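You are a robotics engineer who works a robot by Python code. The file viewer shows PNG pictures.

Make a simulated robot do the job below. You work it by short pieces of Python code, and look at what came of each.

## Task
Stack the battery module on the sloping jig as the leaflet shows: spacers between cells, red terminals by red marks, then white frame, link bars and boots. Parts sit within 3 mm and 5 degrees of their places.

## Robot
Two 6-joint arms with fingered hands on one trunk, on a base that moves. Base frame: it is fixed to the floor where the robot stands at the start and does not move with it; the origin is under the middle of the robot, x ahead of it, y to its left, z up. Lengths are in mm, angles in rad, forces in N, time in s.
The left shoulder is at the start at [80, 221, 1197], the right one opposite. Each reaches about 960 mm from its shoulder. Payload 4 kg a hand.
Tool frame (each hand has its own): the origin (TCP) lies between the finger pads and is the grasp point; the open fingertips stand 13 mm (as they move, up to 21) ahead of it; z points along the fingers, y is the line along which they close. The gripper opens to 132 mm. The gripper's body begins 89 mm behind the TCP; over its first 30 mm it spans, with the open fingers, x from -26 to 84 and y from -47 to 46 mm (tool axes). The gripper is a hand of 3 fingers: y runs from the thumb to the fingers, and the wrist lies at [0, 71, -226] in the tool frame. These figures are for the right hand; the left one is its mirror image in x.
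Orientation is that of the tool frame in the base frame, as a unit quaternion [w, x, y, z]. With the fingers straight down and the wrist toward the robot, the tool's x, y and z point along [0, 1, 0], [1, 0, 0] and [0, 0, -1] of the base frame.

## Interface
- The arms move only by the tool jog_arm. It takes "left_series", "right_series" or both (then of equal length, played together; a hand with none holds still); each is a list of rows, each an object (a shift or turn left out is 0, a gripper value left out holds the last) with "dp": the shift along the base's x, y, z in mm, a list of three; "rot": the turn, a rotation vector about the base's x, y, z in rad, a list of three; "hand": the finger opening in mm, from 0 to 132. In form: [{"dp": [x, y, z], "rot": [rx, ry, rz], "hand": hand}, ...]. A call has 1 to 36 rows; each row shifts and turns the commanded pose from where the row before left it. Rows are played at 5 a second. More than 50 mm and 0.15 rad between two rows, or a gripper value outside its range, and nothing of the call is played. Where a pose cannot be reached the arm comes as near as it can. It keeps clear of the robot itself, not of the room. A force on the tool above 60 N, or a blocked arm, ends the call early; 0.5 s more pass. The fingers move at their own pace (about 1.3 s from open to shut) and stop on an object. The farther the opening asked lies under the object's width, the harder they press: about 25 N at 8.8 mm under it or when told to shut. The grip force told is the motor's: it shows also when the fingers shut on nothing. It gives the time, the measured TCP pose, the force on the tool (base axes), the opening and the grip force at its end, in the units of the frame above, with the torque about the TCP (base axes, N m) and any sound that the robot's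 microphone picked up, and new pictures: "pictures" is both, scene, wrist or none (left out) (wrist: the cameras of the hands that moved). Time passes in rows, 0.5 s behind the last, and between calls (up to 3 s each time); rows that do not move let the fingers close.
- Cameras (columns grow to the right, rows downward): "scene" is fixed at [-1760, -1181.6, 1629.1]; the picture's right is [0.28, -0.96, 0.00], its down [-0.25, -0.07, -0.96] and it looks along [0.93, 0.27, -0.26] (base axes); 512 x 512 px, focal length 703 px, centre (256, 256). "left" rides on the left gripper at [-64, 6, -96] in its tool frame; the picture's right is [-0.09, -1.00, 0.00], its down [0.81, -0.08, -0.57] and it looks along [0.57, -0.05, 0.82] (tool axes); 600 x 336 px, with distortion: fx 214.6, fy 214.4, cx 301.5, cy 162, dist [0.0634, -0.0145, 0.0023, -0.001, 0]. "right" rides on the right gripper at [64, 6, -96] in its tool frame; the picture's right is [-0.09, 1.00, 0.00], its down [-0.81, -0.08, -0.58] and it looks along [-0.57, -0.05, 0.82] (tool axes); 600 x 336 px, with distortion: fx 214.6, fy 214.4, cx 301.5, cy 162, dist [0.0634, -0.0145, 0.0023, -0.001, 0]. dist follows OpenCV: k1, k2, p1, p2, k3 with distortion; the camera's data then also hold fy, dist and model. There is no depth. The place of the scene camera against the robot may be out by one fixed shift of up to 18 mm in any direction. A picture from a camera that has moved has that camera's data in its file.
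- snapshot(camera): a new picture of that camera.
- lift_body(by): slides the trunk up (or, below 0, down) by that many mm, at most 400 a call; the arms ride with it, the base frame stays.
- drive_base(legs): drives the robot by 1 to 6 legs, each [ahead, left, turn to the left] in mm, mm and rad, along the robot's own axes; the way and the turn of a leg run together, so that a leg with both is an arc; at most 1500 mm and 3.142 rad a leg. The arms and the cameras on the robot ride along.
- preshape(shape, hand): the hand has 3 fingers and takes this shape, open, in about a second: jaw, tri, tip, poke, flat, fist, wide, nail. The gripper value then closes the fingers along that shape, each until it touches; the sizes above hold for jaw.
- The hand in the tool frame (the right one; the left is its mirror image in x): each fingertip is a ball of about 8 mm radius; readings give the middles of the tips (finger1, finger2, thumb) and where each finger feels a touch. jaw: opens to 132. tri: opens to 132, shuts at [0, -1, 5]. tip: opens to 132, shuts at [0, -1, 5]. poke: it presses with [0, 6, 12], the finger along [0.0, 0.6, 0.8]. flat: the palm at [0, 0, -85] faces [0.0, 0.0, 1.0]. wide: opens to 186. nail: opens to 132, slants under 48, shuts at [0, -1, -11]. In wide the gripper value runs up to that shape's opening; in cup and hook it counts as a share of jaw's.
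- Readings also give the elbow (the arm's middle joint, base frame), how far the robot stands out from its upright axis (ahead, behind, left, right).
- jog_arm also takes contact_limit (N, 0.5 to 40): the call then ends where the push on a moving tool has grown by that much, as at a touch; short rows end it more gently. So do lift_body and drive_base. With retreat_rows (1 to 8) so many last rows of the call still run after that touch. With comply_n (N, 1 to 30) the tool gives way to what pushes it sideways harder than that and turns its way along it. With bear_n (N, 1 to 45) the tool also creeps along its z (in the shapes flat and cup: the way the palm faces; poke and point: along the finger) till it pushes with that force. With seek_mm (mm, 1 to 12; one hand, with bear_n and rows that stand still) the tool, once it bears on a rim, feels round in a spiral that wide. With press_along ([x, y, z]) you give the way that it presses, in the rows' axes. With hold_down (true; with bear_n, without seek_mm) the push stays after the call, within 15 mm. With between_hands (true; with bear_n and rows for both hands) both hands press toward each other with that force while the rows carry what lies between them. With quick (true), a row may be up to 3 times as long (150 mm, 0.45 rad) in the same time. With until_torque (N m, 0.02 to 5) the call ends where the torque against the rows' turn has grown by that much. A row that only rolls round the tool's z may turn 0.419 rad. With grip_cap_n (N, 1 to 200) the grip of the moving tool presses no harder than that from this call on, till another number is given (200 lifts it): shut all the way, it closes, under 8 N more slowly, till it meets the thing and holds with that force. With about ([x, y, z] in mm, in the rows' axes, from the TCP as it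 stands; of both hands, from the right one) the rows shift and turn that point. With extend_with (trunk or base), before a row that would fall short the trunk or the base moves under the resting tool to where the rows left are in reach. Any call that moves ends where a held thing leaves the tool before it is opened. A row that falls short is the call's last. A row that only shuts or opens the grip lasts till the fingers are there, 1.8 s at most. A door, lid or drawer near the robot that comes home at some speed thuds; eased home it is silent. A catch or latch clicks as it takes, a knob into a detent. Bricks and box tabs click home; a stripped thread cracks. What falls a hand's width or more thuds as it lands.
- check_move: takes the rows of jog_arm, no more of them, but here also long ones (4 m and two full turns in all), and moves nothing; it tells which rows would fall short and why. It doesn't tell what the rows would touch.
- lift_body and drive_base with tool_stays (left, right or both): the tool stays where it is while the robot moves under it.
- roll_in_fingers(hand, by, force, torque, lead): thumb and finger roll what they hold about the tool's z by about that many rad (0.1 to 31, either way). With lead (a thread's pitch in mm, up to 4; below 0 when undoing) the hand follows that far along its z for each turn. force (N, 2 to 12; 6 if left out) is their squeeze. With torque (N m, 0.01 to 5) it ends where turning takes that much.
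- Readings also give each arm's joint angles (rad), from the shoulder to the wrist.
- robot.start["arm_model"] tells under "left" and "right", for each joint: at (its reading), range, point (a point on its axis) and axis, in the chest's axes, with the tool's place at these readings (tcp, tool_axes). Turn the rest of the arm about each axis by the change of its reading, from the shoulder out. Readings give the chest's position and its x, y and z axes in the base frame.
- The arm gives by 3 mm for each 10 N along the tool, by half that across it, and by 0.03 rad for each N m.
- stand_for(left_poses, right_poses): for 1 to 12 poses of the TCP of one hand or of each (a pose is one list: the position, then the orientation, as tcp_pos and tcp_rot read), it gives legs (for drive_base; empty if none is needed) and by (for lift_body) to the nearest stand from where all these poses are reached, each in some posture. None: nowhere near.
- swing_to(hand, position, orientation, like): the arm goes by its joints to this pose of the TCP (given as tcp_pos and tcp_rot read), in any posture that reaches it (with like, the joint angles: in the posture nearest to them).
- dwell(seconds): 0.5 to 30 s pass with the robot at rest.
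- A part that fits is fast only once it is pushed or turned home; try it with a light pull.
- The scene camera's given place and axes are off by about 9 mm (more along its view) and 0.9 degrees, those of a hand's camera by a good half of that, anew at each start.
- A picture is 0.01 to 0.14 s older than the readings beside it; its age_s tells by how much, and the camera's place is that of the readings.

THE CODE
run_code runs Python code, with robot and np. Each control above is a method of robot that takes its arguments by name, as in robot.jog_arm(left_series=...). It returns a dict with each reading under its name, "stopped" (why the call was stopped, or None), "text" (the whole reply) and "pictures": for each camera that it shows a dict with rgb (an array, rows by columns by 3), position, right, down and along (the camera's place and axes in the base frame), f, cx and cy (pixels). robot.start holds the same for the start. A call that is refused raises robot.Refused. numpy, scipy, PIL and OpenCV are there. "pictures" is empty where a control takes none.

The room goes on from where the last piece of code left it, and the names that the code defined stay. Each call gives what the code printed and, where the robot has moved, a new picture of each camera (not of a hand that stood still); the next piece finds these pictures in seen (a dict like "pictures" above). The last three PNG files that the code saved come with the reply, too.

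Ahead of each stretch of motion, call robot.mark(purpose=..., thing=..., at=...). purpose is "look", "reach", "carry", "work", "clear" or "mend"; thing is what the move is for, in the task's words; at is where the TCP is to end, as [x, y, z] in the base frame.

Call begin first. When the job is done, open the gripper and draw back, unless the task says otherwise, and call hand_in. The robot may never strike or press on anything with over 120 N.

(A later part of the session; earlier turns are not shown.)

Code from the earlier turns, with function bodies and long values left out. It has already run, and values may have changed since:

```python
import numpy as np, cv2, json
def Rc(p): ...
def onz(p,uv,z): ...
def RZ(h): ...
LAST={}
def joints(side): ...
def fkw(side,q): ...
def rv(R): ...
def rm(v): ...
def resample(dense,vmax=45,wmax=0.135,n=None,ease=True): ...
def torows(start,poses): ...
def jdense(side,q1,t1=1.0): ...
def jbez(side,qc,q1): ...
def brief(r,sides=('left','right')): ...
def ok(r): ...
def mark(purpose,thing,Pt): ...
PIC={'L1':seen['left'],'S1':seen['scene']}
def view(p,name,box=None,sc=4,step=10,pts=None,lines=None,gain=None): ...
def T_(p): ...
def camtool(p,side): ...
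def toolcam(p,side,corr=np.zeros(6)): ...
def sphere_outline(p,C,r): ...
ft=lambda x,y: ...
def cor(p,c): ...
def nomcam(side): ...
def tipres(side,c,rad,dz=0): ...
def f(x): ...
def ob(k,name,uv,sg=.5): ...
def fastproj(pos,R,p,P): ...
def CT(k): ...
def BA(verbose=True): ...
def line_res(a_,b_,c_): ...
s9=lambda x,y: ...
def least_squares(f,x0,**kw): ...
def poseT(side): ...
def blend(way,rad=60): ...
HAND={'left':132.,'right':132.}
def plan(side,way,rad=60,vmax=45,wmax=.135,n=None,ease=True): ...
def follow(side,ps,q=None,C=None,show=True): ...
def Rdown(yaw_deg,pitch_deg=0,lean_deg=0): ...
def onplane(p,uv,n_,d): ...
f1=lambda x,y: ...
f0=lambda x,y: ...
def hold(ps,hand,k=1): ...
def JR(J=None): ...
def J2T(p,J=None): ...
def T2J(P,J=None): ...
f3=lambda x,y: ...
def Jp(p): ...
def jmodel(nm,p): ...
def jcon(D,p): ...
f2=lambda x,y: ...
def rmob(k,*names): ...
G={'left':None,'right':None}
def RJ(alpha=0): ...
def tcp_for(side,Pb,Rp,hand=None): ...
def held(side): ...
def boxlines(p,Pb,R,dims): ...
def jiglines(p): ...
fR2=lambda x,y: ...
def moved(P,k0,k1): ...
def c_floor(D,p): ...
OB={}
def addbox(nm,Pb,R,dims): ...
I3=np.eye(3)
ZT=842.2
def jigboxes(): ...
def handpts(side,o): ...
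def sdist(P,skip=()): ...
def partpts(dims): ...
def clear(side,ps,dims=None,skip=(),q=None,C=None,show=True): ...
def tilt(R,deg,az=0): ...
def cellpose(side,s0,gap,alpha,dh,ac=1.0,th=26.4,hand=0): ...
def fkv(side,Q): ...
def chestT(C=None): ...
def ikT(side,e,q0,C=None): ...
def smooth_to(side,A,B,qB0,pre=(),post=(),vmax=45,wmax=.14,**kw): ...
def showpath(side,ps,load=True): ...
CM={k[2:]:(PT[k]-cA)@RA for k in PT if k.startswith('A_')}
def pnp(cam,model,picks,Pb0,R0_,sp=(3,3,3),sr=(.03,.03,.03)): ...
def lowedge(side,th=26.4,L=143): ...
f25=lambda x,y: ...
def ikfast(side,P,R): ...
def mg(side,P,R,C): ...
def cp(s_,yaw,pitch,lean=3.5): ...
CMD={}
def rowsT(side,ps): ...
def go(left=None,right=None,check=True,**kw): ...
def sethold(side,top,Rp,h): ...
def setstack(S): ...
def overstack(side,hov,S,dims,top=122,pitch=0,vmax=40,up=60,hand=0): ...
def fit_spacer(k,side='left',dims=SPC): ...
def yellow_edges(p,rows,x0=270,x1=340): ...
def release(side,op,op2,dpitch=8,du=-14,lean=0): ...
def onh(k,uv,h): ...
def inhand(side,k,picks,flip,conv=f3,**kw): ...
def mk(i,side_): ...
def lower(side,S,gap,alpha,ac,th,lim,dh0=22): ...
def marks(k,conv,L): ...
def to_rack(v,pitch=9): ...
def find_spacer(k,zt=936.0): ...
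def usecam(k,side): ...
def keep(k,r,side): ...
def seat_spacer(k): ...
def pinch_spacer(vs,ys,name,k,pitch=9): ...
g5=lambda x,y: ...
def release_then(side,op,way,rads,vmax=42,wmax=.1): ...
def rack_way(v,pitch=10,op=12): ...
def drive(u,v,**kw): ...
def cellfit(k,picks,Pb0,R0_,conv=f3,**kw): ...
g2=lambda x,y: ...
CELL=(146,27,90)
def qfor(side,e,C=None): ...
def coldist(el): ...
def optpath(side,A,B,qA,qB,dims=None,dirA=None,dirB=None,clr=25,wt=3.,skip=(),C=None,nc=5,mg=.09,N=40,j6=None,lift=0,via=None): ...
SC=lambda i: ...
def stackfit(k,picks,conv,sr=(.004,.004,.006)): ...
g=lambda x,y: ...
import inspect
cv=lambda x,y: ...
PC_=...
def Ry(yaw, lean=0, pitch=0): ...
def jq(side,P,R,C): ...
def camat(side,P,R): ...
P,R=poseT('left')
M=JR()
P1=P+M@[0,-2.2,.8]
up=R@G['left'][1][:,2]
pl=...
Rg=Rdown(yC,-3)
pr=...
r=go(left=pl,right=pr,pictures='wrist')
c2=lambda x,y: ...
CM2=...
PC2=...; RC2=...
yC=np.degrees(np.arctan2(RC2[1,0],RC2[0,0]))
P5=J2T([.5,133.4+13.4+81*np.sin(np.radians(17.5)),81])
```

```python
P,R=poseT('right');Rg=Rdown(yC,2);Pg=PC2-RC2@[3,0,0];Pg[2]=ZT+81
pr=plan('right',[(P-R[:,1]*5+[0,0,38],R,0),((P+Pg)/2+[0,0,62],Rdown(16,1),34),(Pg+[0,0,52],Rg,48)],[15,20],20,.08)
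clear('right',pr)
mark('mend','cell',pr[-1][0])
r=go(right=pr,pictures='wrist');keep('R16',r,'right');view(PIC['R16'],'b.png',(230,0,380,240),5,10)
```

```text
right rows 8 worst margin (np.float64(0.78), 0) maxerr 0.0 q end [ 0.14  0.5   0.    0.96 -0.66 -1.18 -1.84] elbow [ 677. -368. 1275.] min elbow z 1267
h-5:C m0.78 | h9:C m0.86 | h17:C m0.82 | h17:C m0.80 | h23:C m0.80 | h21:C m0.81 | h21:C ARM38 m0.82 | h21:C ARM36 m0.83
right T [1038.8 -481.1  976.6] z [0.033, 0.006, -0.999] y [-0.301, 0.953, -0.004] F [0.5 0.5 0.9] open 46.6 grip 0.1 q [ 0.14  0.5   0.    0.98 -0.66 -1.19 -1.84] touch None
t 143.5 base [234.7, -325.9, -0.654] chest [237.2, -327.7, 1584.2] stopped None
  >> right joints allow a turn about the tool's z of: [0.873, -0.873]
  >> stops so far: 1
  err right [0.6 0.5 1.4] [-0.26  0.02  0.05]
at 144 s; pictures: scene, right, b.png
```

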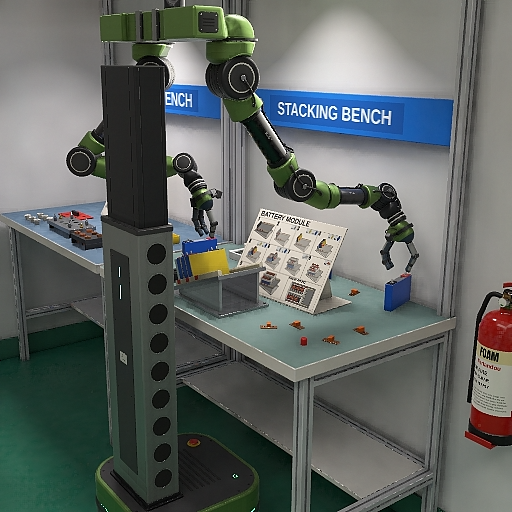

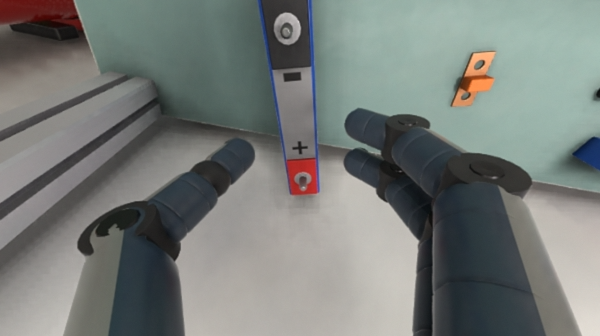

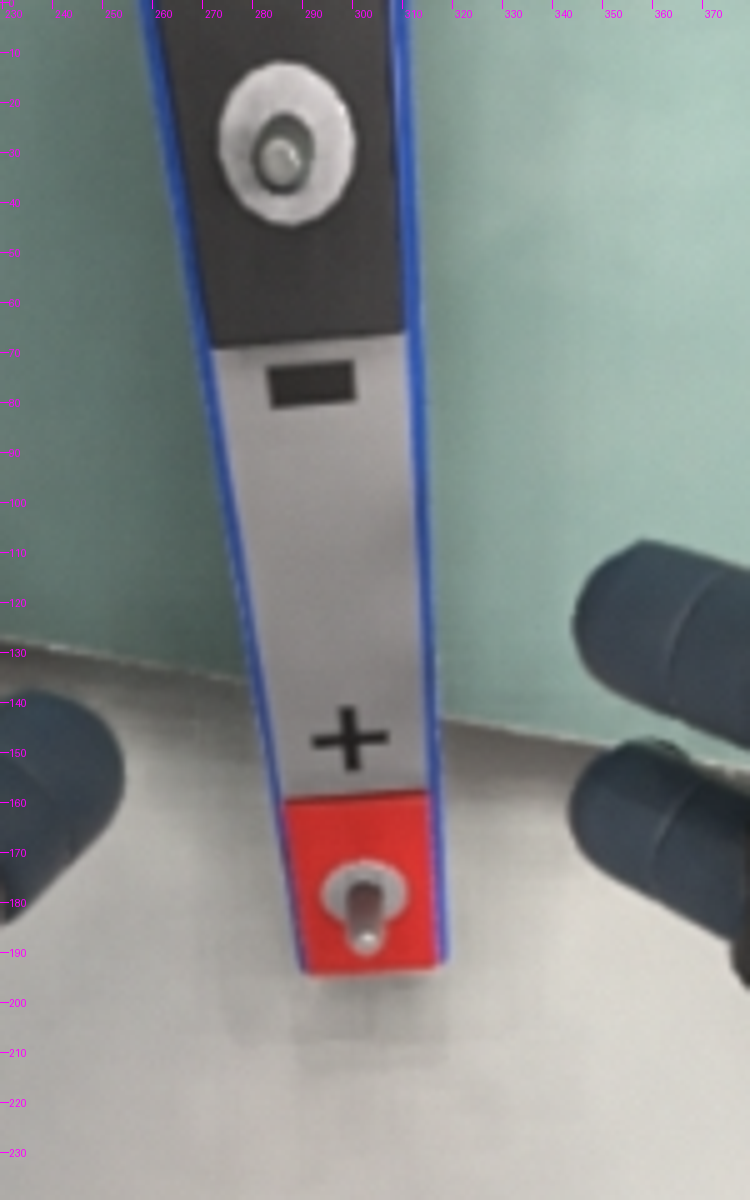

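```python
cv=lambda x,y:(x/5+229.5,y/5-.5)
PC2,yC=cellfit('R16',{'pb':(287,143),'sb':(281,158),'bir':(213,349),'bil':(405,333),'minus':(311,385),'plus':(350,739),'rir':(284,800),'ril':(426,792),'pr':(364,892),'sr':(367,938)},PC2,RC2,cv,sp=(8,8,1.5),sr=(.004,.004,.1))
RC2=RZ(np.radians(yC));addbox('C',PC2,RC2,(146,27,104));CMD.pop('right',None)
Rg=Rdown(yC,2);Pg=PC2-RC2@[1.5,0,0];Pg[2]=ZT+81
pr=plan('right',[(Pg+[0,0,30],Rg,44),(Pg,Rg,44)],12,14,.08);pr=hold(hold(pr,44),0)
clear('right',pr)
mark('mend','cell',pr[-1][0])
r=go(right=pr,contact_limit=10,pictures='wrist');keep('R17',r,'right');view(PIC['R17'],'b.png',(220,80,400,336),4.5,10)
```

```text
pnp shift [ 0.8  -0.01 -1.27] rot deg [-0.02  0.06 -0.23] rms px 0.30
cell at [1041.76 -480.52  841.61] yaw 17.27
right rows 8 worst margin (np.float64(0.61), 7) maxerr 0.0 q end [ 0.14  0.59  0.    0.64 -0.74 -1.01 -1.67] elbow [ 704. -371. 1296.] min elbow z 1277
h19:C ARM34 m0.84 | h11:C ARM34 m0.84 | h9:C ARM33 m0.77 | h8:C ARM33 m0.70 | h8:C ARM32 m0.64 | h8:C ARM30 m0.61 | h8:C ARM30 m0.61 | h-14:C ARM30 m0.61
right T [1040.  -483.2  921.5] z [0.036, 0.018, -0.999] y [-0.298, 0.955, 0.007] F [ 0.3 -0.7  0.6] open 22.6 grip 24.9 q [ 0.15  0.57  0.    0.69 -0.72 -1.02 -1.69] touch [[12.1, 13.6, 5.5], [-11.8, 13.5, 5.4], [0.0, -12.9, 2.8]]
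t 148.1 base [234.7, -325.9, -0.654] chest [237.4, -328.3, 1584.2] stopped None
  >> right joints allow a turn about the tool's z of: [0.349, -0.873]
  >> stops so far: 1
  err right [-0.4 -2.3 -1.7] [ 0.46 -0.13  0.04]
at 148 s; pictures: scene, right, b.png
```

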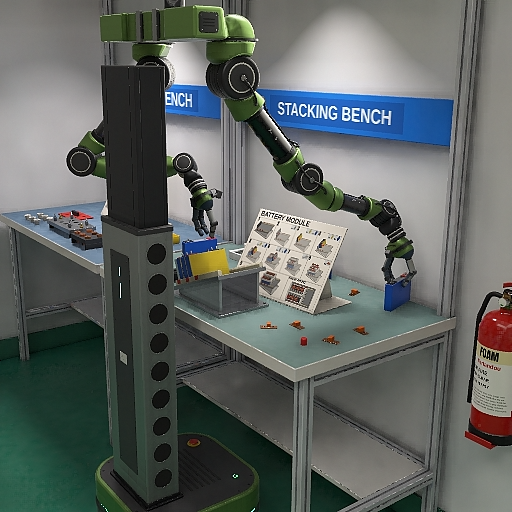

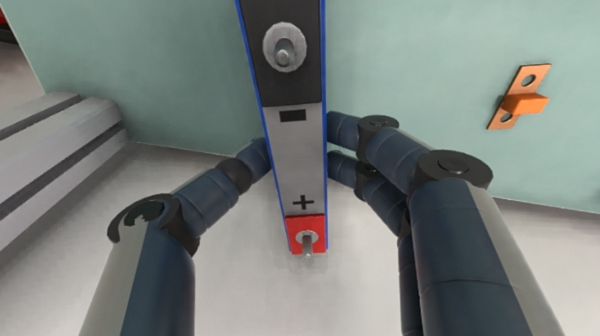

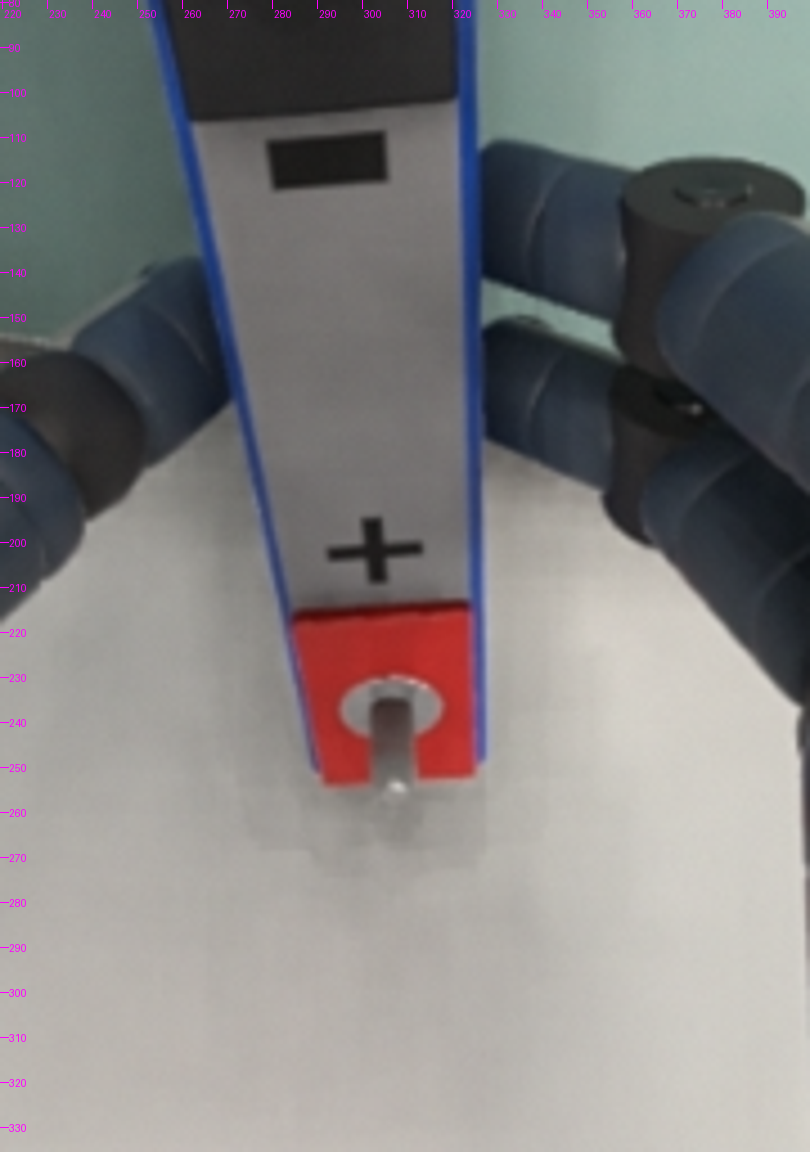

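```python
OB.pop('C');P,R=poseT('right')
sethold('right',PC2+[0,0,90]+[0,-1,0],RZ(np.radians(yC+180)),90)
cv=lambda x,y:(x/4.5+219.5,y/4.5+79.5)
inhand('right','R17',{'bir':(190,121),'bil':(457,99),'minus':(327,160),'plus':(375,551),'rir':(294,621),'ril':(469,611),'pr':(391,707),'sr':(396,786)},True,cv)
pr=plan('right',[(P+[-10,-3,25],R,0),([1000,-495,1090],Rdown(15,6),0),([985,-495,1190],Rdown(14,10),0)],[12,50],36,.08)
clear('right',pr,CELL)
mark('carry','cell',pr[-1][0])
r=go(right=pr,pictures='wrist');keep('R18',r,'right');view(PIC['R18'],'b.png',(380,0,600,180),7,10,gain=.8)
```

```text
pnp shift [-1.19 -0.28  0.6 ] rot deg [0.18 0.37 0.03] rms px 0.42
in tool [ 2.37 -0.49 79.54] top [ -1.53  -0.08 -10.38]
right rows 10 worst margin (np.float64(0.34), 9) maxerr 0.0 q end [ 0.21  0.37  0.    1.8  -0.55 -1.67 -2.16] elbow [ 633. -373. 1249.] min elbow z 1246
h37:wall ARM34 p-4:wall m0.76 | h47:wall p5:wall m0.84 | h56:wall p10:wall m0.75 | h64:wall p15:wall m0.68 | h73:wall p20:wall m0.61 | h81:wall p25:wall m0.54 | h90:wall p28:wall m0.47 | h98:wall p32:wall m0.41 | h101:postR p34:wall m0.36 | h102:postR p35:wall m0.34
right T [ 984.4 -494.6 1189.1] z [0.165, 0.039, -0.986] y [-0.239, 0.971, -0.001] F [ 0.5 -1.3 -7.5] open 22.3 grip 25.3 q [ 0.2   0.37  0.    1.81 -0.56 -1.68 -2.16] touch [[12.0, 13.8, 5.1], [-11.9, 14.3, 4.8], [-0.5, -13.2, 3.8]]
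t 151.5 base [234.7, -325.9, -0.654] chest [238.3, -329.8, 1583.5] stopped None
  >> right joints allow a turn about the tool's z of: [0.524, -0.873]
  >> stops so far: 1
  err right [-0.6  0.4 -0.9] [-0.13  0.23 -0.17]
at 152 s; pictures: scene, right, b.png
```

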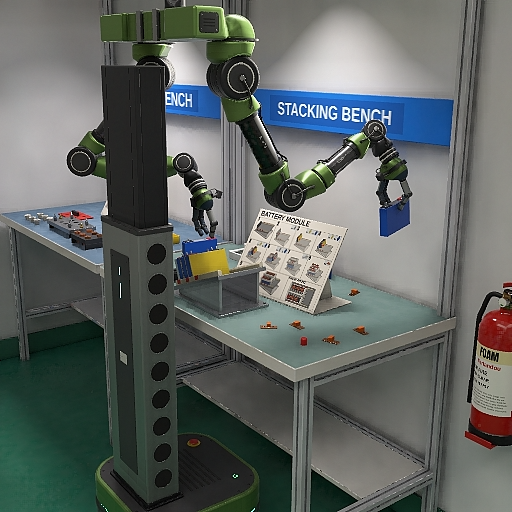

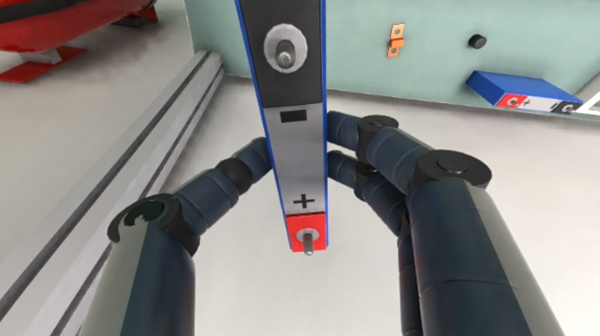

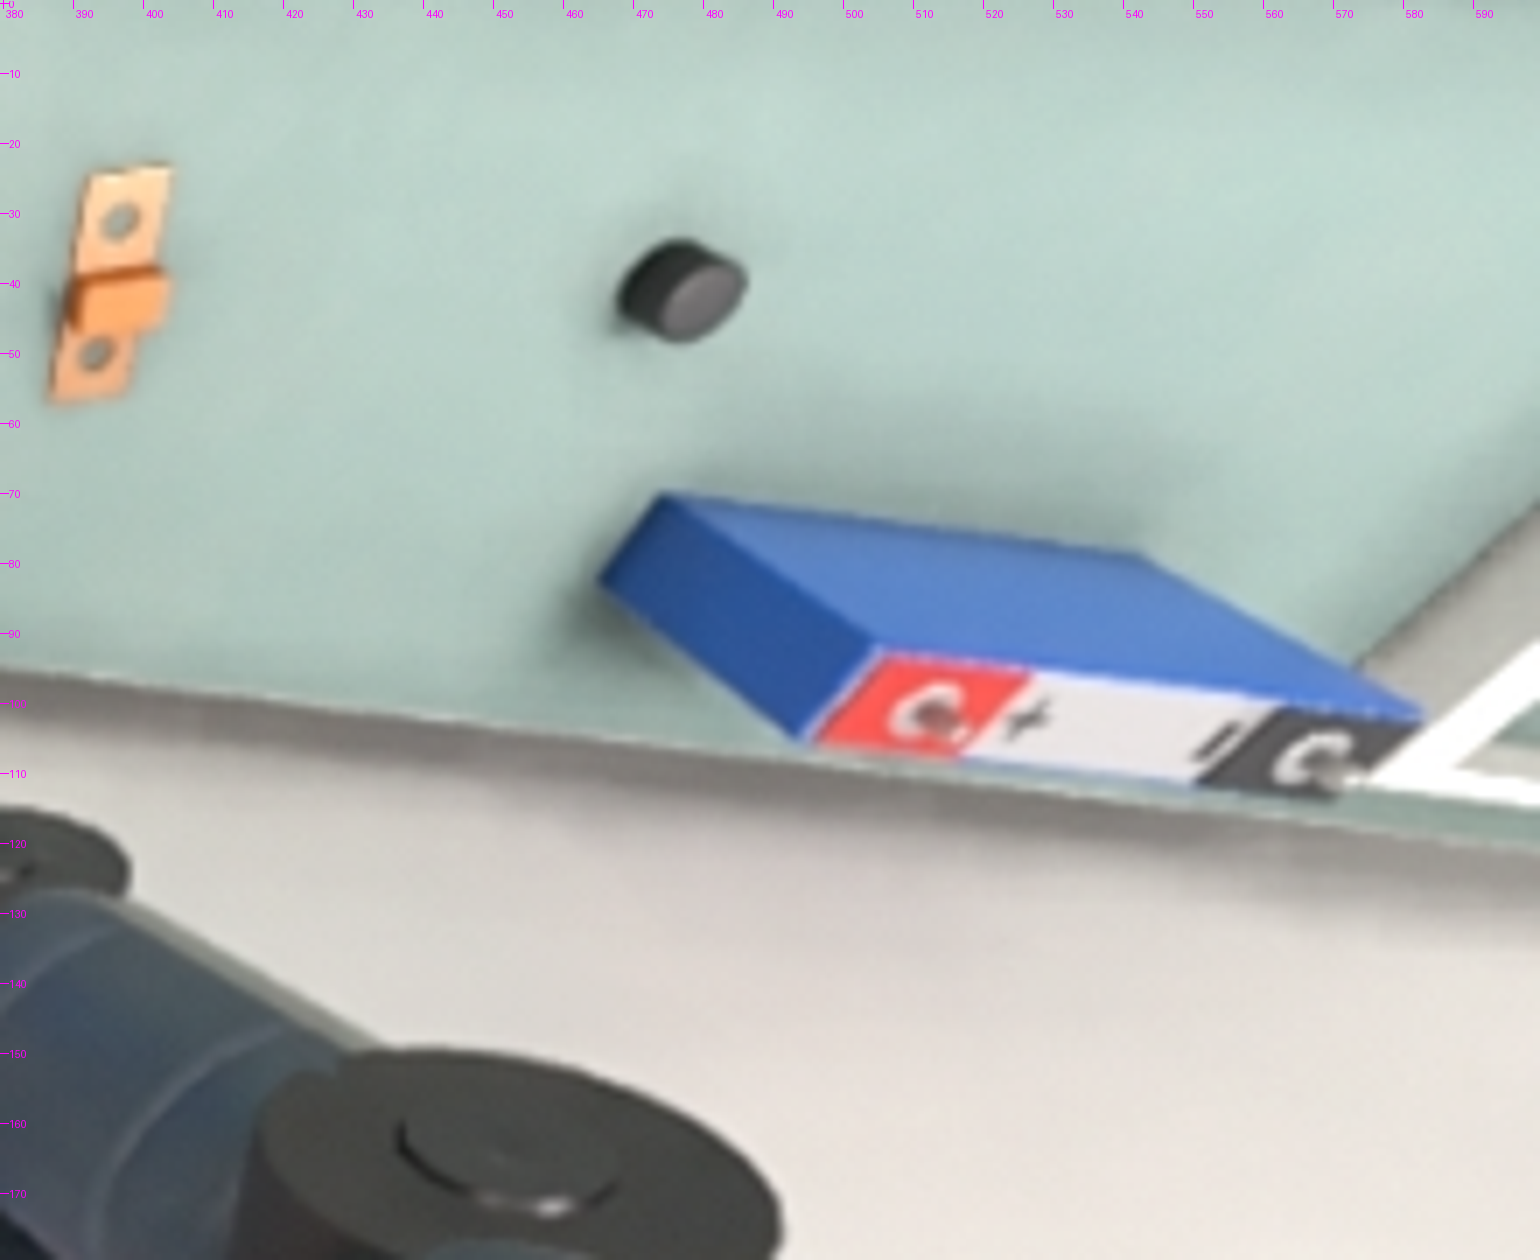

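```python
cv=lambda x,y:(x/7+379.5,y/7-.5)
CM3=dict(CM,a=np.array([73,13.2,0]),b=np.array([73,-13.2,0]),c=np.array([-73,-13.2,0]),d=np.array([73,-13.2,90]),e=np.array([73,13.2,90]),f=np.array([-73,-13.2,90]))
pk=dict(a=(597,580),b=(661,492),c=(1140,552),d=(873,646),e=(800,742),f=(1428,712),pr=(927,710),plus=(1028,717),minus=(1219,742),pb=(1312,760))
PD,RD=pnp(CT('R18'),CM3,{k:cv(*u) for k,u in pk.items()},np.array([1047,-58,ZT]),RZ(-np.pi/2),sp=(15,15,1.5),sr=(.004,.004,.1))
yD=np.degrees(np.arctan2(RD[1,0],RD[0,0]));print(PD,yD)
print('boot',onz(CT('R18'),cv(703,300),ZT+18),onz(CT('R18'),cv(663,282),ZT),'link',onz(CT('R18'),cv(120,220),ZT+2.5),onz(CT('R18'),cv(96,354),ZT+2.5),'wall',onz(CT('R18'),cv(700,735),ZT),onz(CT('R18'),cv(1500,840),ZT),'frame',onz(CT('R18'),cv(1368,782),ZT+22),onz(CT('R18'),cv(1350,665),ZT))
c5=lambda *a:None
view(PIC['R16'],'a.png',(440,30,600,200),6,10,gain=.8)
```

```text
pnp shift [ 0.72 -0.04 -0.16] rot deg [-0.03  0.08  0.88] rms px 0.51
[1046.93  -58.64  842.04] -89.12025141918024
boot [ 986.35 -172.38  860.2 ] [ 987.25 -170.95  842.2 ] link [ 992.24 -315.34  844.7 ] [1021.58 -306.73  844.7 ] wall [1102.15  -64.54  842.2 ] [1101.68  223.42  842.2 ] frame [1079.66  123.46  864.2 ] [1054.43  109.61  842.2 ]
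at 152 s; pictures: a.png
```

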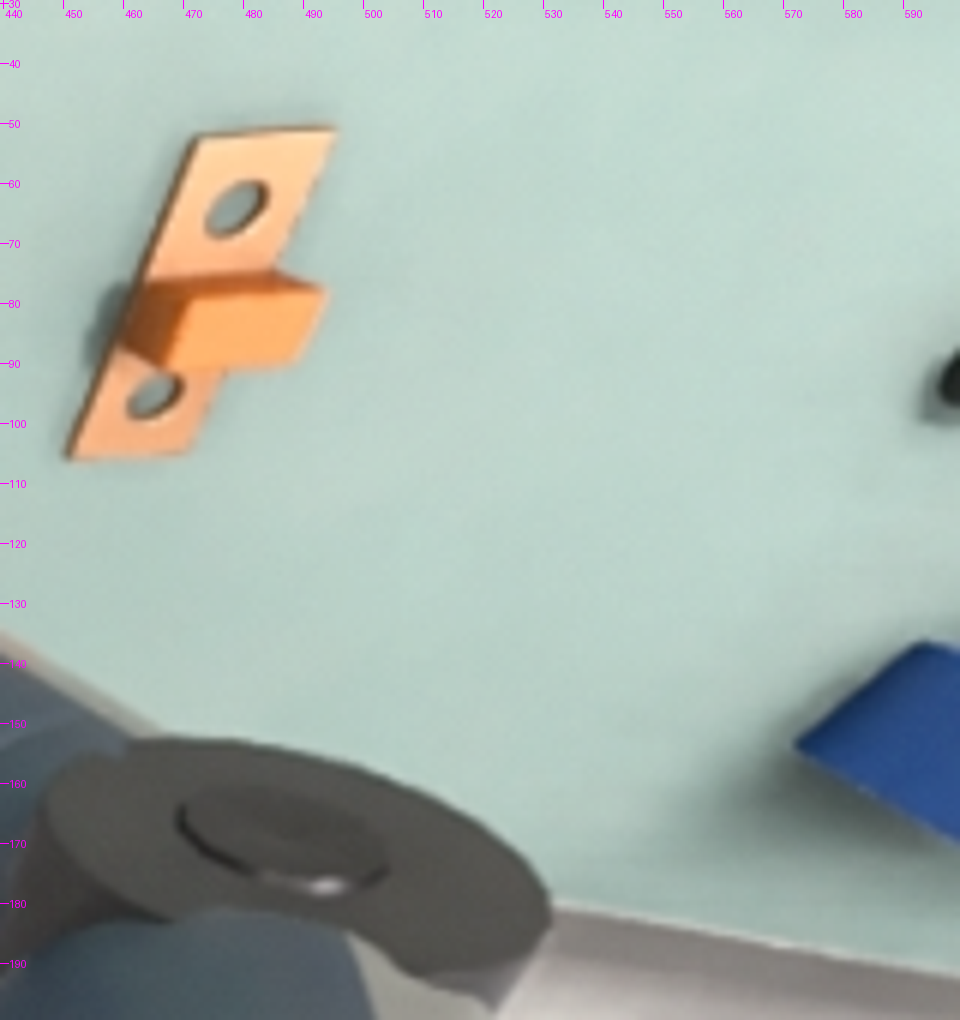

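```python
addbox('D',PD,RD,(146,27,92));addbox('Dstuds',PD,RD,(112,7,104));addbox('bootB',[987,-172,ZT],I3,(26,26,20));OB['wall']=(np.array([1152.,0,1400]),I3,np.array([50.,1500,600]));S_=103.2;setstack(S_)
mark('reach','cell',poseT('left')[0]+[40,0,0])
r=drive(425,-115,tool_stays='right')
print(chestT()[0])
```

```text
left T [ 619.7  -28.  1065. ] z [0.172, 0.002, -0.985] y [-0.009, 1.0, 0.001] F [ 0.1 -0.1  0.2] open 31.0 grip 0.2 q [-0.71 -0.82  0.    2.47  0.46 -1.09  2.13] touch None
right T [ 985.2 -495.4 1190.5] z [0.165, 0.039, -0.986] y [-0.239, 0.971, -0.001] F [-0.4  0.5 -7.9] open 22.3 grip 24.9 q [ 0.23  0.28  0.    1.96 -0.55 -1.71 -2.2 ] touch [[11.6, 13.7, 5.0], [-11.7, 14.3, 4.2], [-0.1, -12.9, 4.1]]
t 153.2 base [267.0, -348.5, -0.661] chest [269.1, -352.7, 1583.7] stopped None
  >> stops so far: 1
[ 428.14 -116.21 1583.7 ]
at 153 s; pictures: scene, left
```

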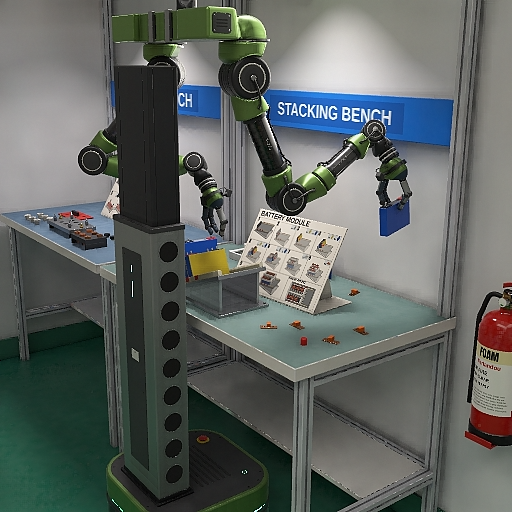

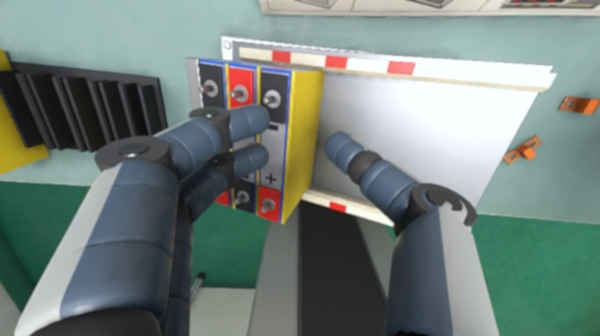

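```python
RgD=Ry(yD,18)
BL=(np.array([1041,-60,985.]),RgD,46)
P,R=poseT('left');AL=(P,R,HAND['left'])
pl=smooth_to('left',AL,BL,qfor('left',BL),dirB=[.15,0,-1],clr=35,wt=.3,nc=6,via=[[730,-20,1130],[860,-40,1185],[970,-55,1150]],vmax=42,wmax=.11)
showpath('left',pl,False);clear('left',pl)
P,R=poseT('right');AR=(P,R,0);BR=(np.array([720,-420,1105.]),Rdown(180,0)@I3,0);BR=(BR[0],tilt(BR[1],6),0)
print(BR[1],qfor('right',BR))
pr=smooth_to('right',AR,BR,qfor('right',BR),dims=CELL,clr=45,nc=5,via=[[880,-540,1170],[780,-500,1130]],vmax=42,wmax=.135)
showpath('right',pr);_=clear('right',pr,CELL)
```

```text
636,-34,1074 t9; 671,-45,1094 t8; 706,-55,1113 t8; 742,-64,1131 t7; 778,-74,1148 t7; 815,-84,1162 t7; 854,-94,1171 t8; 895,-101,1171 t9; 933,-105,1160 t11; 958,-105,1141 t13; 976,-102,1120 t14; 988,-98,1099 t15; 998,-92,1079 t17; 1007,-85,1062 t18; 1015,-78,1047 t19; 1021,-72,1034 t20; 1027,-66,1021 t20; 1033,-62,1008 t20; 1037,-60,997 t19; 1039,-59,988 t18; 1040,-59,985 t18
left rows 21 worst margin (np.float64(0.09), 14) maxerr 0.0 q end [-0.29  0.51  0.    1.01  0.13 -1.89  0.33] elbow [ 714.   41. 1276.] min elbow z 1208
h56:studs m0.09 | h80:studs m0.09 | h111:stack m0.11 | h116:leaflet m0.15 | h93:leaflet m0.21 | h69:leaflet m0.16 | h55:leaflet m0.11 | h49:leaflet m0.09 | h48:leaflet m0.09 | h51:leaflet m0.09 | h51:leaflet m0.09 | h50:leaflet m0.09 | h48:leaflet m0.09 | h50:leaflet m0.09 | h43:wall m0.09 | h36:wall ARM36 m0.09 | h29:wall ARM29 m0.09 | h23:wall ARM21 m0.10 | h19:wall ARM13 m0.11 | h17:wall ARM6 m0.12 | h16:wall ARM4 m0.12
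[[ 0.99 -0.    0.1 ]
 [-0.   -1.    0.  ]
 [ 0.1  -0.   -0.99]] [ 0.66 -0.31  0.    2.33  0.79 -2.26  1.31]
END UNREACHABLE 3.437029694812503e-12 37.51727945047229
967,-500,1180 t6; 933,-508,1161 t4; 898,-517,1142 t2; 863,-525,1124 t1; 828,-533,1106 t1; 794,-541,1089 t0; 760,-548,1074 t0; 726,-555,1059 t0; 695,-559,1046 t1; 668,-560,1033 t2; 648,-560,1021 t3; 635,-557,1011 t5; 629,-555,1003 t8; 629,-552,996 t11; 633,-550,990 t14; 641,-547,987 t17; 651,-544,984 t19; 661,-539,983 t22; 671,-533,982 t23; 681,-526,982 t24; 690,-516,982 t25; 698,-505,982 t24; 704,-493,983 t23; 710,-480,985 t21; 714,-466,988 t19; 719,-454,992 t16; 723,-446,998 t14; 729,-444,1006 t12; 736,-448,1020 t12; 739,-448,1054 t13; 733,-429,1075 t14; 727,-413,1087 t15; 724,-405,1092 t15
right rows 33 worst margin (np.float64(0.0), 32) maxerr 0.0 q end [ 0.58 -0.44  0.    2.39  0.68 -2.01  1.28] elbow [ 398. -268. 1229.] min elbow z 1207
h110:postR p51:wall m0.27 | h101:leaflet p89:wall m0.22 | h94:leaflet p110:leaflet m0.18 | h100:leaflet p116:leaflet m0.15 | h112:leaflet p124:leaflet m0.12 | h129:leaflet p135:leaflet m0.11 | h147:leaflet p146:leaflet m0.10 | h165:leaflet p138:table m0.09 | h180:leaflet p124:table m0.09 | h178:table p111:table m0.09 | h166:table p98:table m0.09 | h155:table p86:table m0.09 | h145:table p76:table m0.10 | h137:table p68:table m0.10 | h131:table p62:table m0.10 | h126:table p58:table m0.10 | h123:table p57:table m0.09 | h120:table p57:table m0.09 | h119:table p58:table m0.09 | h118:table p61:table m0.09 | h118:table p60:table m0.09 | h115:leaflet p58:table m0.09 | h105:leaflet p57:table m0.09 | h96:leaflet p57:table m0.09 | h89:leaflet p58:table m0.10 | h84:leaflet p54:leaflet m0.12 | h82:leaflet p54:leaflet m0.14 | h80:leaflet p61:leaflet m0.16 | h80:leaflet p71:leaflet m0.19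 | h95:leaflet p76:leaflet m0.16 | h108:leaflet p54:leaflet m0.08 | h119:leaflet p37:leaflet m0.03 | h125:leaflet p34:leaflet m0.00
at 153 s; pictures: none, as the robot has not moved
```

```python
BR=(np.array([790,-540,1085.]),tilt(Rdown(-90),5),0);print(jq('right',BR[0],BR[1],chestT()[0]))
pr=plan('right',[([900,-545,1150],tilt(Rdown(-30),8),0),BR],90,30,.11,n=len(pl));_=clear('right',pr,CELL)
mark('reach','cell',pl[-1][0])
r=go(left=pl,right=pr,pictures='wrist');keep('L32',r,'left');keep('R19',r,'right');view(PIC['L32'],'a.png',(200,0,420,260),4.5,10)
```

```text
m-0.46 j4 1.91 j7 -0.86
right rows 21 worst margin (np.float64(-0.82), 20) maxerr 82.4 q end [ 0.59 -0.18  0.    2.07 -0.38 -2.01 -0.81] elbow [ 479. -321. 1208.] min elbow z 1207
h103:postR p37:wall m0.28 | h109:postR p48:wall m0.25 | h116:postR p60:wall m0.21 | h119:leaflet p69:wall m0.17 | h118:leaflet p80:wall m0.13 | h117:leaflet p87:postR m0.09 | h117:leaflet p88:postR m0.05 | h116:leaflet p93:postR m0.01 | h116:leaflet p99:leaflet m0.00 ERR7 | h117:leaflet p96:leaflet m0.00 ERR16 | h117:leaflet p94:leaflet m0.00 ERR24 | h118:leaflet p91:leaflet m0.00 ERR33 | h119:leaflet p88:leaflet m0.00 ERR41 | h120:leaflet p85:leaflet m0.00 ERR48 | h123:leaflet p82:leaflet m0.00 ERR56 | h125:leaflet p80:leaflet m0.00 ERR62 | h129:leaflet p79:leaflet m0.00 ERR68 | h132:leaflet p78:leaflet m0.00 ERR73 | h136:leaflet p77:leaflet m0.00 ERR78 | h138:leaflet p77:leaflet m0.00 ERR81 | h138:leaflet p77:leaflet m0.00 ERR82
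NOT MOVED: right hand would fall short: row 9, 10, 11, 12, 13, 14, 15, 16, 17, 18, 19, 20 (row 9: joint 5 at its end (1 is at the shoulder); short by 8.0 mm and 0.07 rad; no clear posture reaches the last pose from here; it does with the base 300.0 mm ahead and 0.0 to the left; it does with the tool turned by [-0.524, -0.07, -0.035] rad about the base axes; with extend_with the robot looks for a place from which the rows are in reach)
left fingertips at the last pose, as now bent (base frame): [[802.0, -703.0, 987.0], [816.0, -684.0, 987.0], [773.0, -667.0, 974.0]]
right fingertips at the last pose, as now bent (base frame): [[321.0, -911.0, 1080.0], [306.0, -930.0, 1081.0], [283.0, -897.0, 1080.0]]
Traceback (most recent call last):
  File "code108", line 4, in <module>
    r=go(left=pl,right=pr,pictures='wrist');keep('L32',r,'left');keep('R19',r,'right');view(PIC['L32'],'a.png',(200,0,420,260),4.5,10)
                                            ~~~~^^^^^^^^^^^^^^^^
  File "code64", line 8, in keep
    def keep(k,r,side): PIC[k]=r['pictures'][side];usecam(k,side);return k
                               ~^^^^^^^^^^^^
TypeError: 'NoneType' object is not subscriptable
at 153 s; pictures: scene
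```

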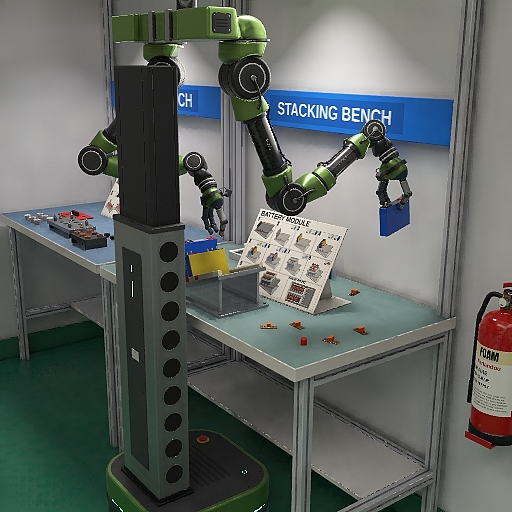

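```python
C0=chestT()[0]
for P in([740,-430,1030],[760,-470,1020],[720,-400,1040],[760,-500,1010]):
    print(P,[(t,az,jq('right',P,tilt(Rdown(180),t,az),C0)[:6]) for t in(8,15) for az in(0,-20,20)])
BR=(np.array([745,-450,1025.]),tilt(Rdown(180),12,-10),0)
pr=smooth_to('right',AR,BR,qfor('right',BR),dims=CELL,clr=45,nc=5,via=[[930,-560,1080],[840,-560,1010]],vmax=42,wmax=.135)
showpath('right',pr);_=clear('right',pr,CELL)
```

```text
[740, -430, 1030] [(8, 0, 'm-0.06'), (8, -20, 'm-0.03'), (8, 20, 'm-0.10'), (15, 0, 'm-0.00'), (15, -20, 'm0.07 '), (15, 20, 'm-0.08')]
[760, -470, 1020] [(8, 0, 'm-0.09'), (8, -20, 'm-0.06'), (8, 20, 'm-0.13'), (15, 0, 'm-0.04'), (15, -20, 'm0.03 '), (15, 20, 'm-0.11')]
[720, -400, 1040] [(8, 0, 'm-0.03'), (8, -20, 'm0.00 '), (8, 20, 'm-0.07'), (15, 0, 'm0.03 '), (15, -20, 'm0.11 '), (15, 20, 'm-0.06')]
[760, -500, 1010] [(8, 0, 'm-0.11'), (8, -20, 'm-0.08'), (8, 20, 'm-0.15'), (15, 0, 'm-0.06'), (15, -20, 'm0.00 '), (15, 20, 'm-0.13')]
END UNREACHABLE 3.437029694812503e-12 3.6335771292870183
967,-499,1181 t6; 931,-509,1162 t3; 895,-518,1144 t1; 858,-527,1126 t1; 822,-537,1109 t1; 786,-547,1091 t1; 751,-559,1073 t1; 715,-570,1056 t1; 679,-579,1038 t1; 646,-582,1021 t2; 622,-580,1010 t1; 606,-575,1002 t2; 596,-569,996 t3; 593,-563,992 t5; 594,-558,989 t7; 600,-555,986 t10; 611,-552,985 t13; 625,-550,984 t16; 642,-548,983 t19; 660,-545,983 t23; 677,-539,983 t26; 693,-530,984 t27; 706,-520,984 t28; 717,-508,986 t28; 726,-494,988 t26; 733,-481,991 t24; 738,-467,997 t21; 742,-456,1006 t17; 745,-450,1017 t15; 745,-448,1023 t15
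right rows 30 worst margin (np.float64(0.0), 29) maxerr 0.0 q end [ 0.72 -0.33  0.    2.1   0.67 -2.01  1.  ] elbow [ 440. -281. 1217.] min elbow z 1207
h111:postR p52:wall m0.27 | h102:leaflet p92:wall m0.23 | h97:leaflet p114:leaflet m0.20 | h103:leaflet p121:leaflet m0.18 | h118:leaflet p133:leaflet m0.18 | h139:leaflet p148:leaflet m0.19 | h160:leaflet p151:table m0.22 | h183:leaflet p134:table m0.26 | h182:table p116:table m0.30 | h166:table p99:table m0.32 | h154:table p87:table m0.31 | h147:table p78:table m0.28 | h140:table p72:table m0.24 | h135:table p68:table m0.20 | h132:table p64:table m0.16 | h128:table p61:table m0.12 | h126:table p59:table m0.10 | h123:table p57:table m0.09 | h121:table p57:table m0.09 | h120:table p58:table m0.10 | h119:table p61:table m0.12 | h119:table p64:table m0.13 | h120:table p62:table m0.15 | h108:leaflet p59:table m0.16 | h99:leaflet p57:table m0.16 | h94:leaflet p57:table m0.15 | h86:leaflet p56:leaflet m0.12 | h79:leaflet p50:leaflet m0.08 | h79:leaflet p47:leaflet m0.03 | h81:leaflet p47:leaflet m0.00
at 153 s; pictures: none, as the robot has not moved
```

```python
BR=(np.array([800,-530,1075.]),Rdown(5,6),0);print(jq('right',BR[0],BR[1],C0))
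pr=plan('right',[([900,-525,1140],Rdown(10,8),0),BR],90,30,.11,n=14);_=clear('right',pr,CELL)
mark('reach','cell',pl[-1][0])
r=go(left=pl,right=pr,pictures='wrist');keep('L32',r,'left');keep('R19',r,'right');view(PIC['L32'],'a.png',(200,0,420,260),4.5,10)
```

```text
m0.42 j4 2.15 j7 -2.14
right rows 14 worst margin (np.float64(0.31), 0) maxerr 0.0 q end [ 0.43 -0.2   0.    2.15 -0.55 -1.49 -2.14] elbow [ 469. -322. 1209.] min elbow z 1207
h104:postR p40:wall m0.31 | h111:postR p55:wall m0.31 | h109:leaflet p69:wall m0.32 | h105:leaflet p84:wall m0.34 | h102:leaflet p99:wall m0.35 | h99:leaflet p114:wall m0.37 | h96:leaflet p117:leaflet m0.38 | h96:leaflet p118:leaflet m0.40 | h98:leaflet p118:leaflet m0.42 | h101:leaflet p118:leaflet m0.44 | h105:leaflet p117:leaflet m0.43 | h109:leaflet p119:leaflet m0.43 | h113:leaflet p120:leaflet m0.42 | h114:leaflet p120:leaflet m0.42
left T [1041.8  -58.6  984.5] z [0.311, -0.002, -0.95] y [0.95, 0.013, 0.311] F [-0.5 -0.   1. ] open 45.0 grip 0.0 q [-0.3   0.49  0.    1.04  0.12 -1.9   0.33] touch None
right T [ 798.3 -530.1 1074.7] z [0.105, 0.011, -0.994] y [-0.09, 0.996, 0.002] F [-0.2 -0.  -8. ] open 22.3 grip 25.1 q [ 0.45 -0.22  0.    2.17 -0.54 -1.48 -2.15] touch [[11.5, 13.2, 4.4], [-12.1, 12.4, 5.3], [0.0, -14.3, 4.7]]
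t 158.5 base [266.9, -348.5, -0.661] chest [271.1, -355.7, 1584.6] stopped None
  >> left joints allow a turn about the tool's z of: [3.316, -2.618]
  >> right joints allow a turn about the tool's z of: [0.698, -0.698]
  >> stops so far: 1
  err left [ 0.8  1.4 -0.5] [-0.05 -0.11 -0.13]
  err right [-1.7 -0.1 -0.3] [ 0.09 -0.06  0.14]
at 159 s; pictures: scene, right, left, a.png
```

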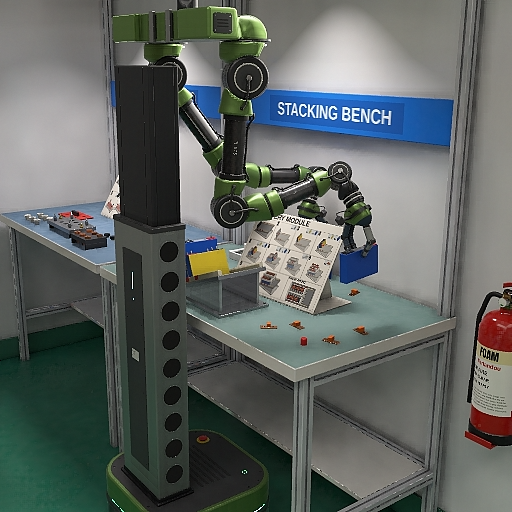

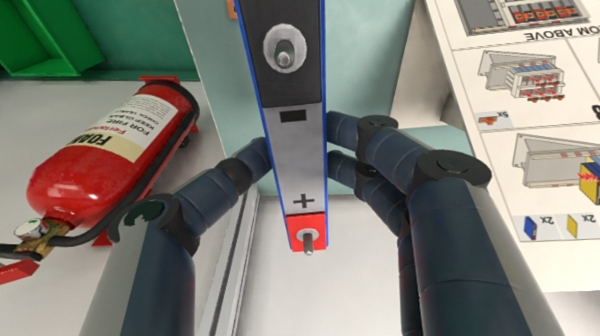

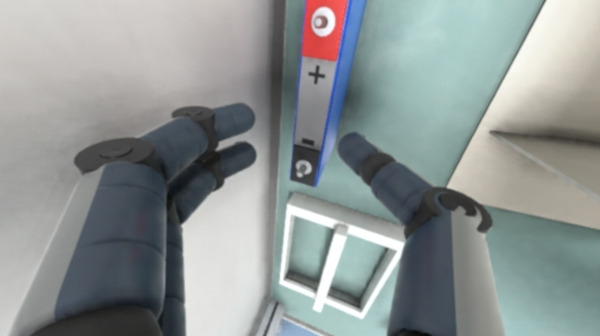

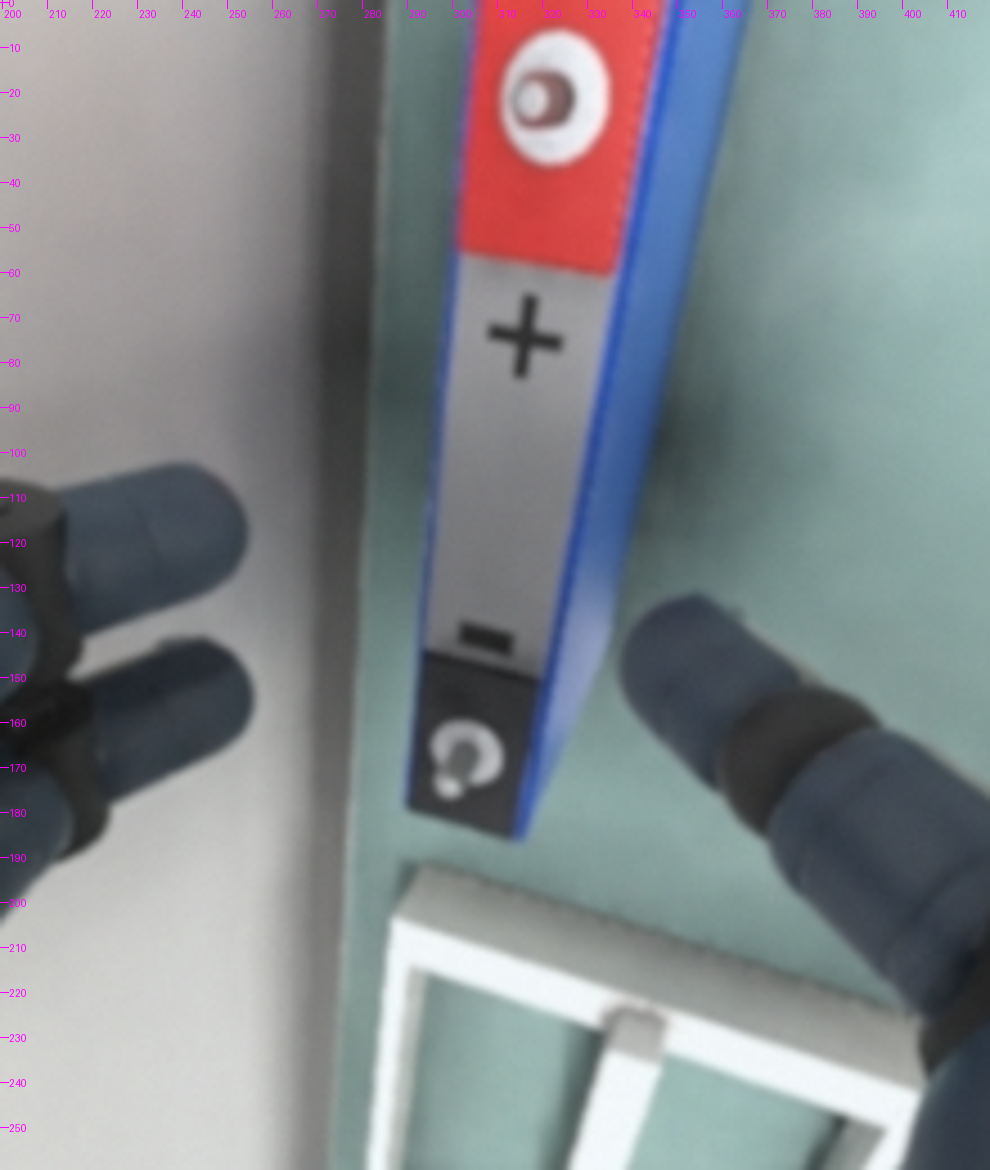

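```python
cv=lambda x,y:(x/4.5+199.5,y/4.5-.5)
PD,yD=cellfit('L32',{'pr':(555,97),'sr':(531,98),'ril':(459,252),'rir':(610,276),'plus':(525,337),'minus':(486,638),'bil':(423,651),'bir':(539,683),'pb':(466,754),'sb':(449,787)},PD,RZ(np.radians(yD)),cv,sp=(8,8,1.5),sr=(.004,.004,.1))
RD=RZ(np.radians(yD));addbox('D',PD,RD,(146,27,92));addbox('Dstuds',PD,RD,(112,7,104))
print('wall',onz(CT('L32'),cv(378,150),ZT),onz(CT('L32'),cv(345,900),ZT))
RgD=RZ(np.radians(yD+90))@Ry(-90,18);Pg=PD-RgD@[0,0,4.4];Pg[2]=ZT+74.5
CMD.pop('left',None)
pl=plan('left',[(Pg+[0,0,40],RgD,46),(Pg,RgD,46)],12,16,.08);pl=hold(hold(pl,46),0);print(Pg);_=clear('left',pl)
view(PIC['L32'],'a.png',(260,170,420,336),7,10)
```

```text
pnp shift [ 1.98  0.62 -0.4 ] rot deg [ 0.02  0.04 -0.41] rms px 0.29
cell at [1047.62  -60.56  841.64] yaw -89.53
wall [1108.34  -95.92  842.2 ] [1106.42  140.38  842.2 ]
[1046.26  -60.57  916.7 ]
left rows 8 worst margin (np.float64(0.14), 0) maxerr 0.0 q end [-0.29  0.62  0.    0.62  0.11 -1.6   0.29] elbow [ 747.   30. 1302.] min elbow z 1276
h15:wall ARM3 m0.14 | h12:wall ARM-0 m0.20 | h8:D ARM-2 m0.26 | h8:D ARM-2 m0.32 | h8:D ARM-2 m0.38 | h8:D ARM-2 m0.40 | h8:D ARM-2 m0.40 | h-14:D ARM-2 m0.40
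at 159 s; pictures: a.png
```

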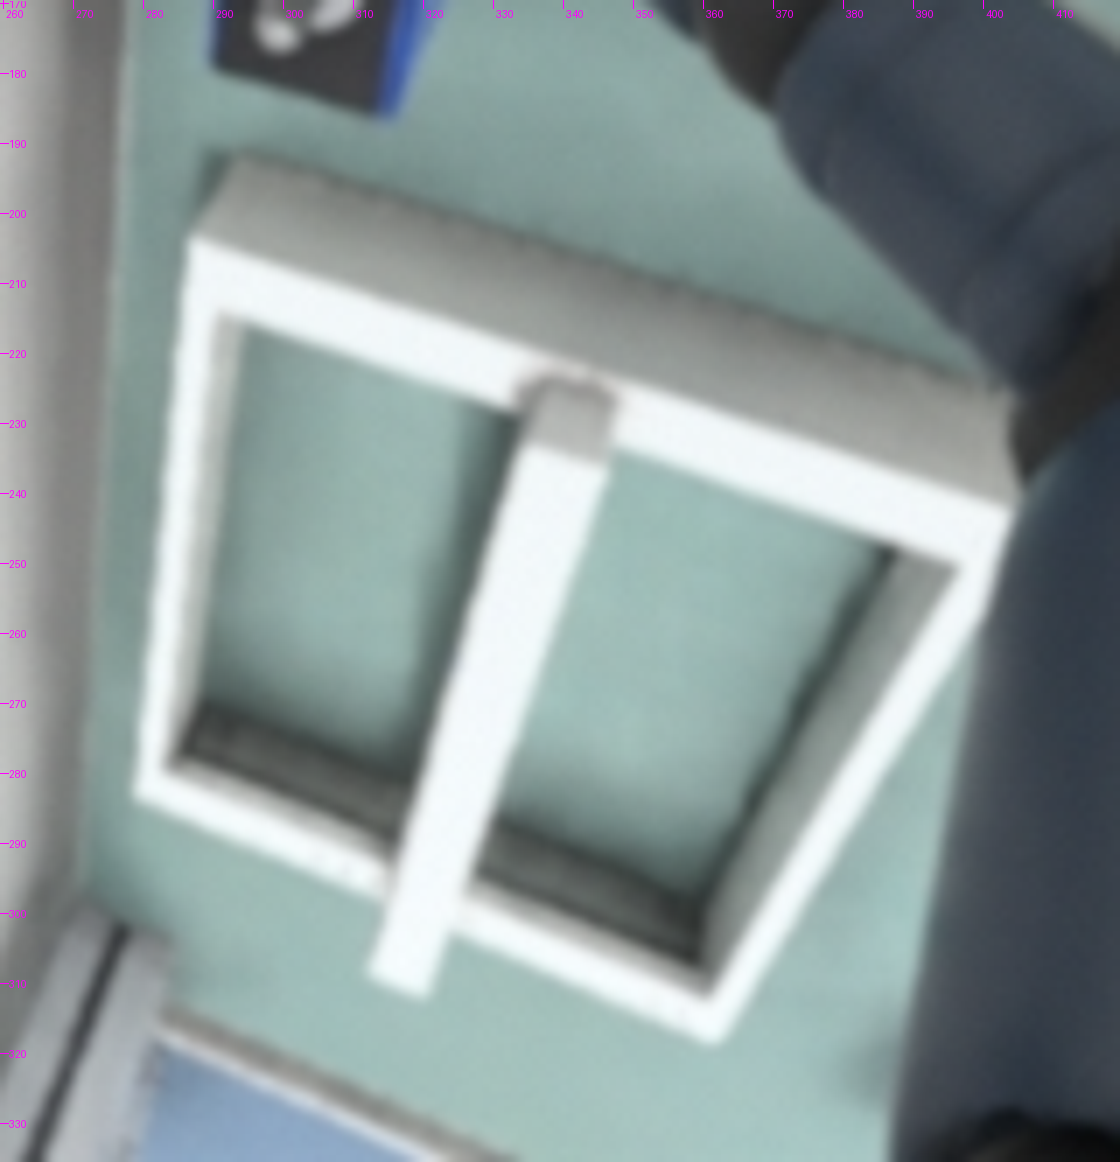

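```python
mark('reach','cell',pl[-1][0])
r=go(left=pl,contact_limit=10,pictures='wrist');keep('L33',r,'left');view(PIC['L33'],'a.png',(220,0,400,280),4.3,10);print(LAST['left_fingertips'],LAST['left_moment'])
```

```text
left T [1045.4  -62.   915. ] z [0.306, 0.001, -0.952] y [0.952, 0.013, 0.306] F [-1.2 -1.2 -2. ] open 25.8 grip 24.9 q [-0.3   0.62  0.    0.63  0.12 -1.61  0.29] touch [[-11.9, 13.2, 3.1], [12.1, 14.3, 3.7], [0.0, -15.0, 5.1]]
t 163.8 base [266.9, -348.4, -0.661] chest [270.5, -355.2, 1582.6] stopped None
  >> left joints allow a turn about the tool's z of: [3.316, -2.618]
  >> stops so far: 1
  err left [-0.8 -1.4 -1.7] [-0.18  0.19  0.26]
[[-11.9, 18.6, 5.2], [12.3, 19.1, 5.1], [0.1, -20.8, 3.7]] [0.07, 0.08, 0.0]
at 164 s; pictures: scene, left, a.png
```

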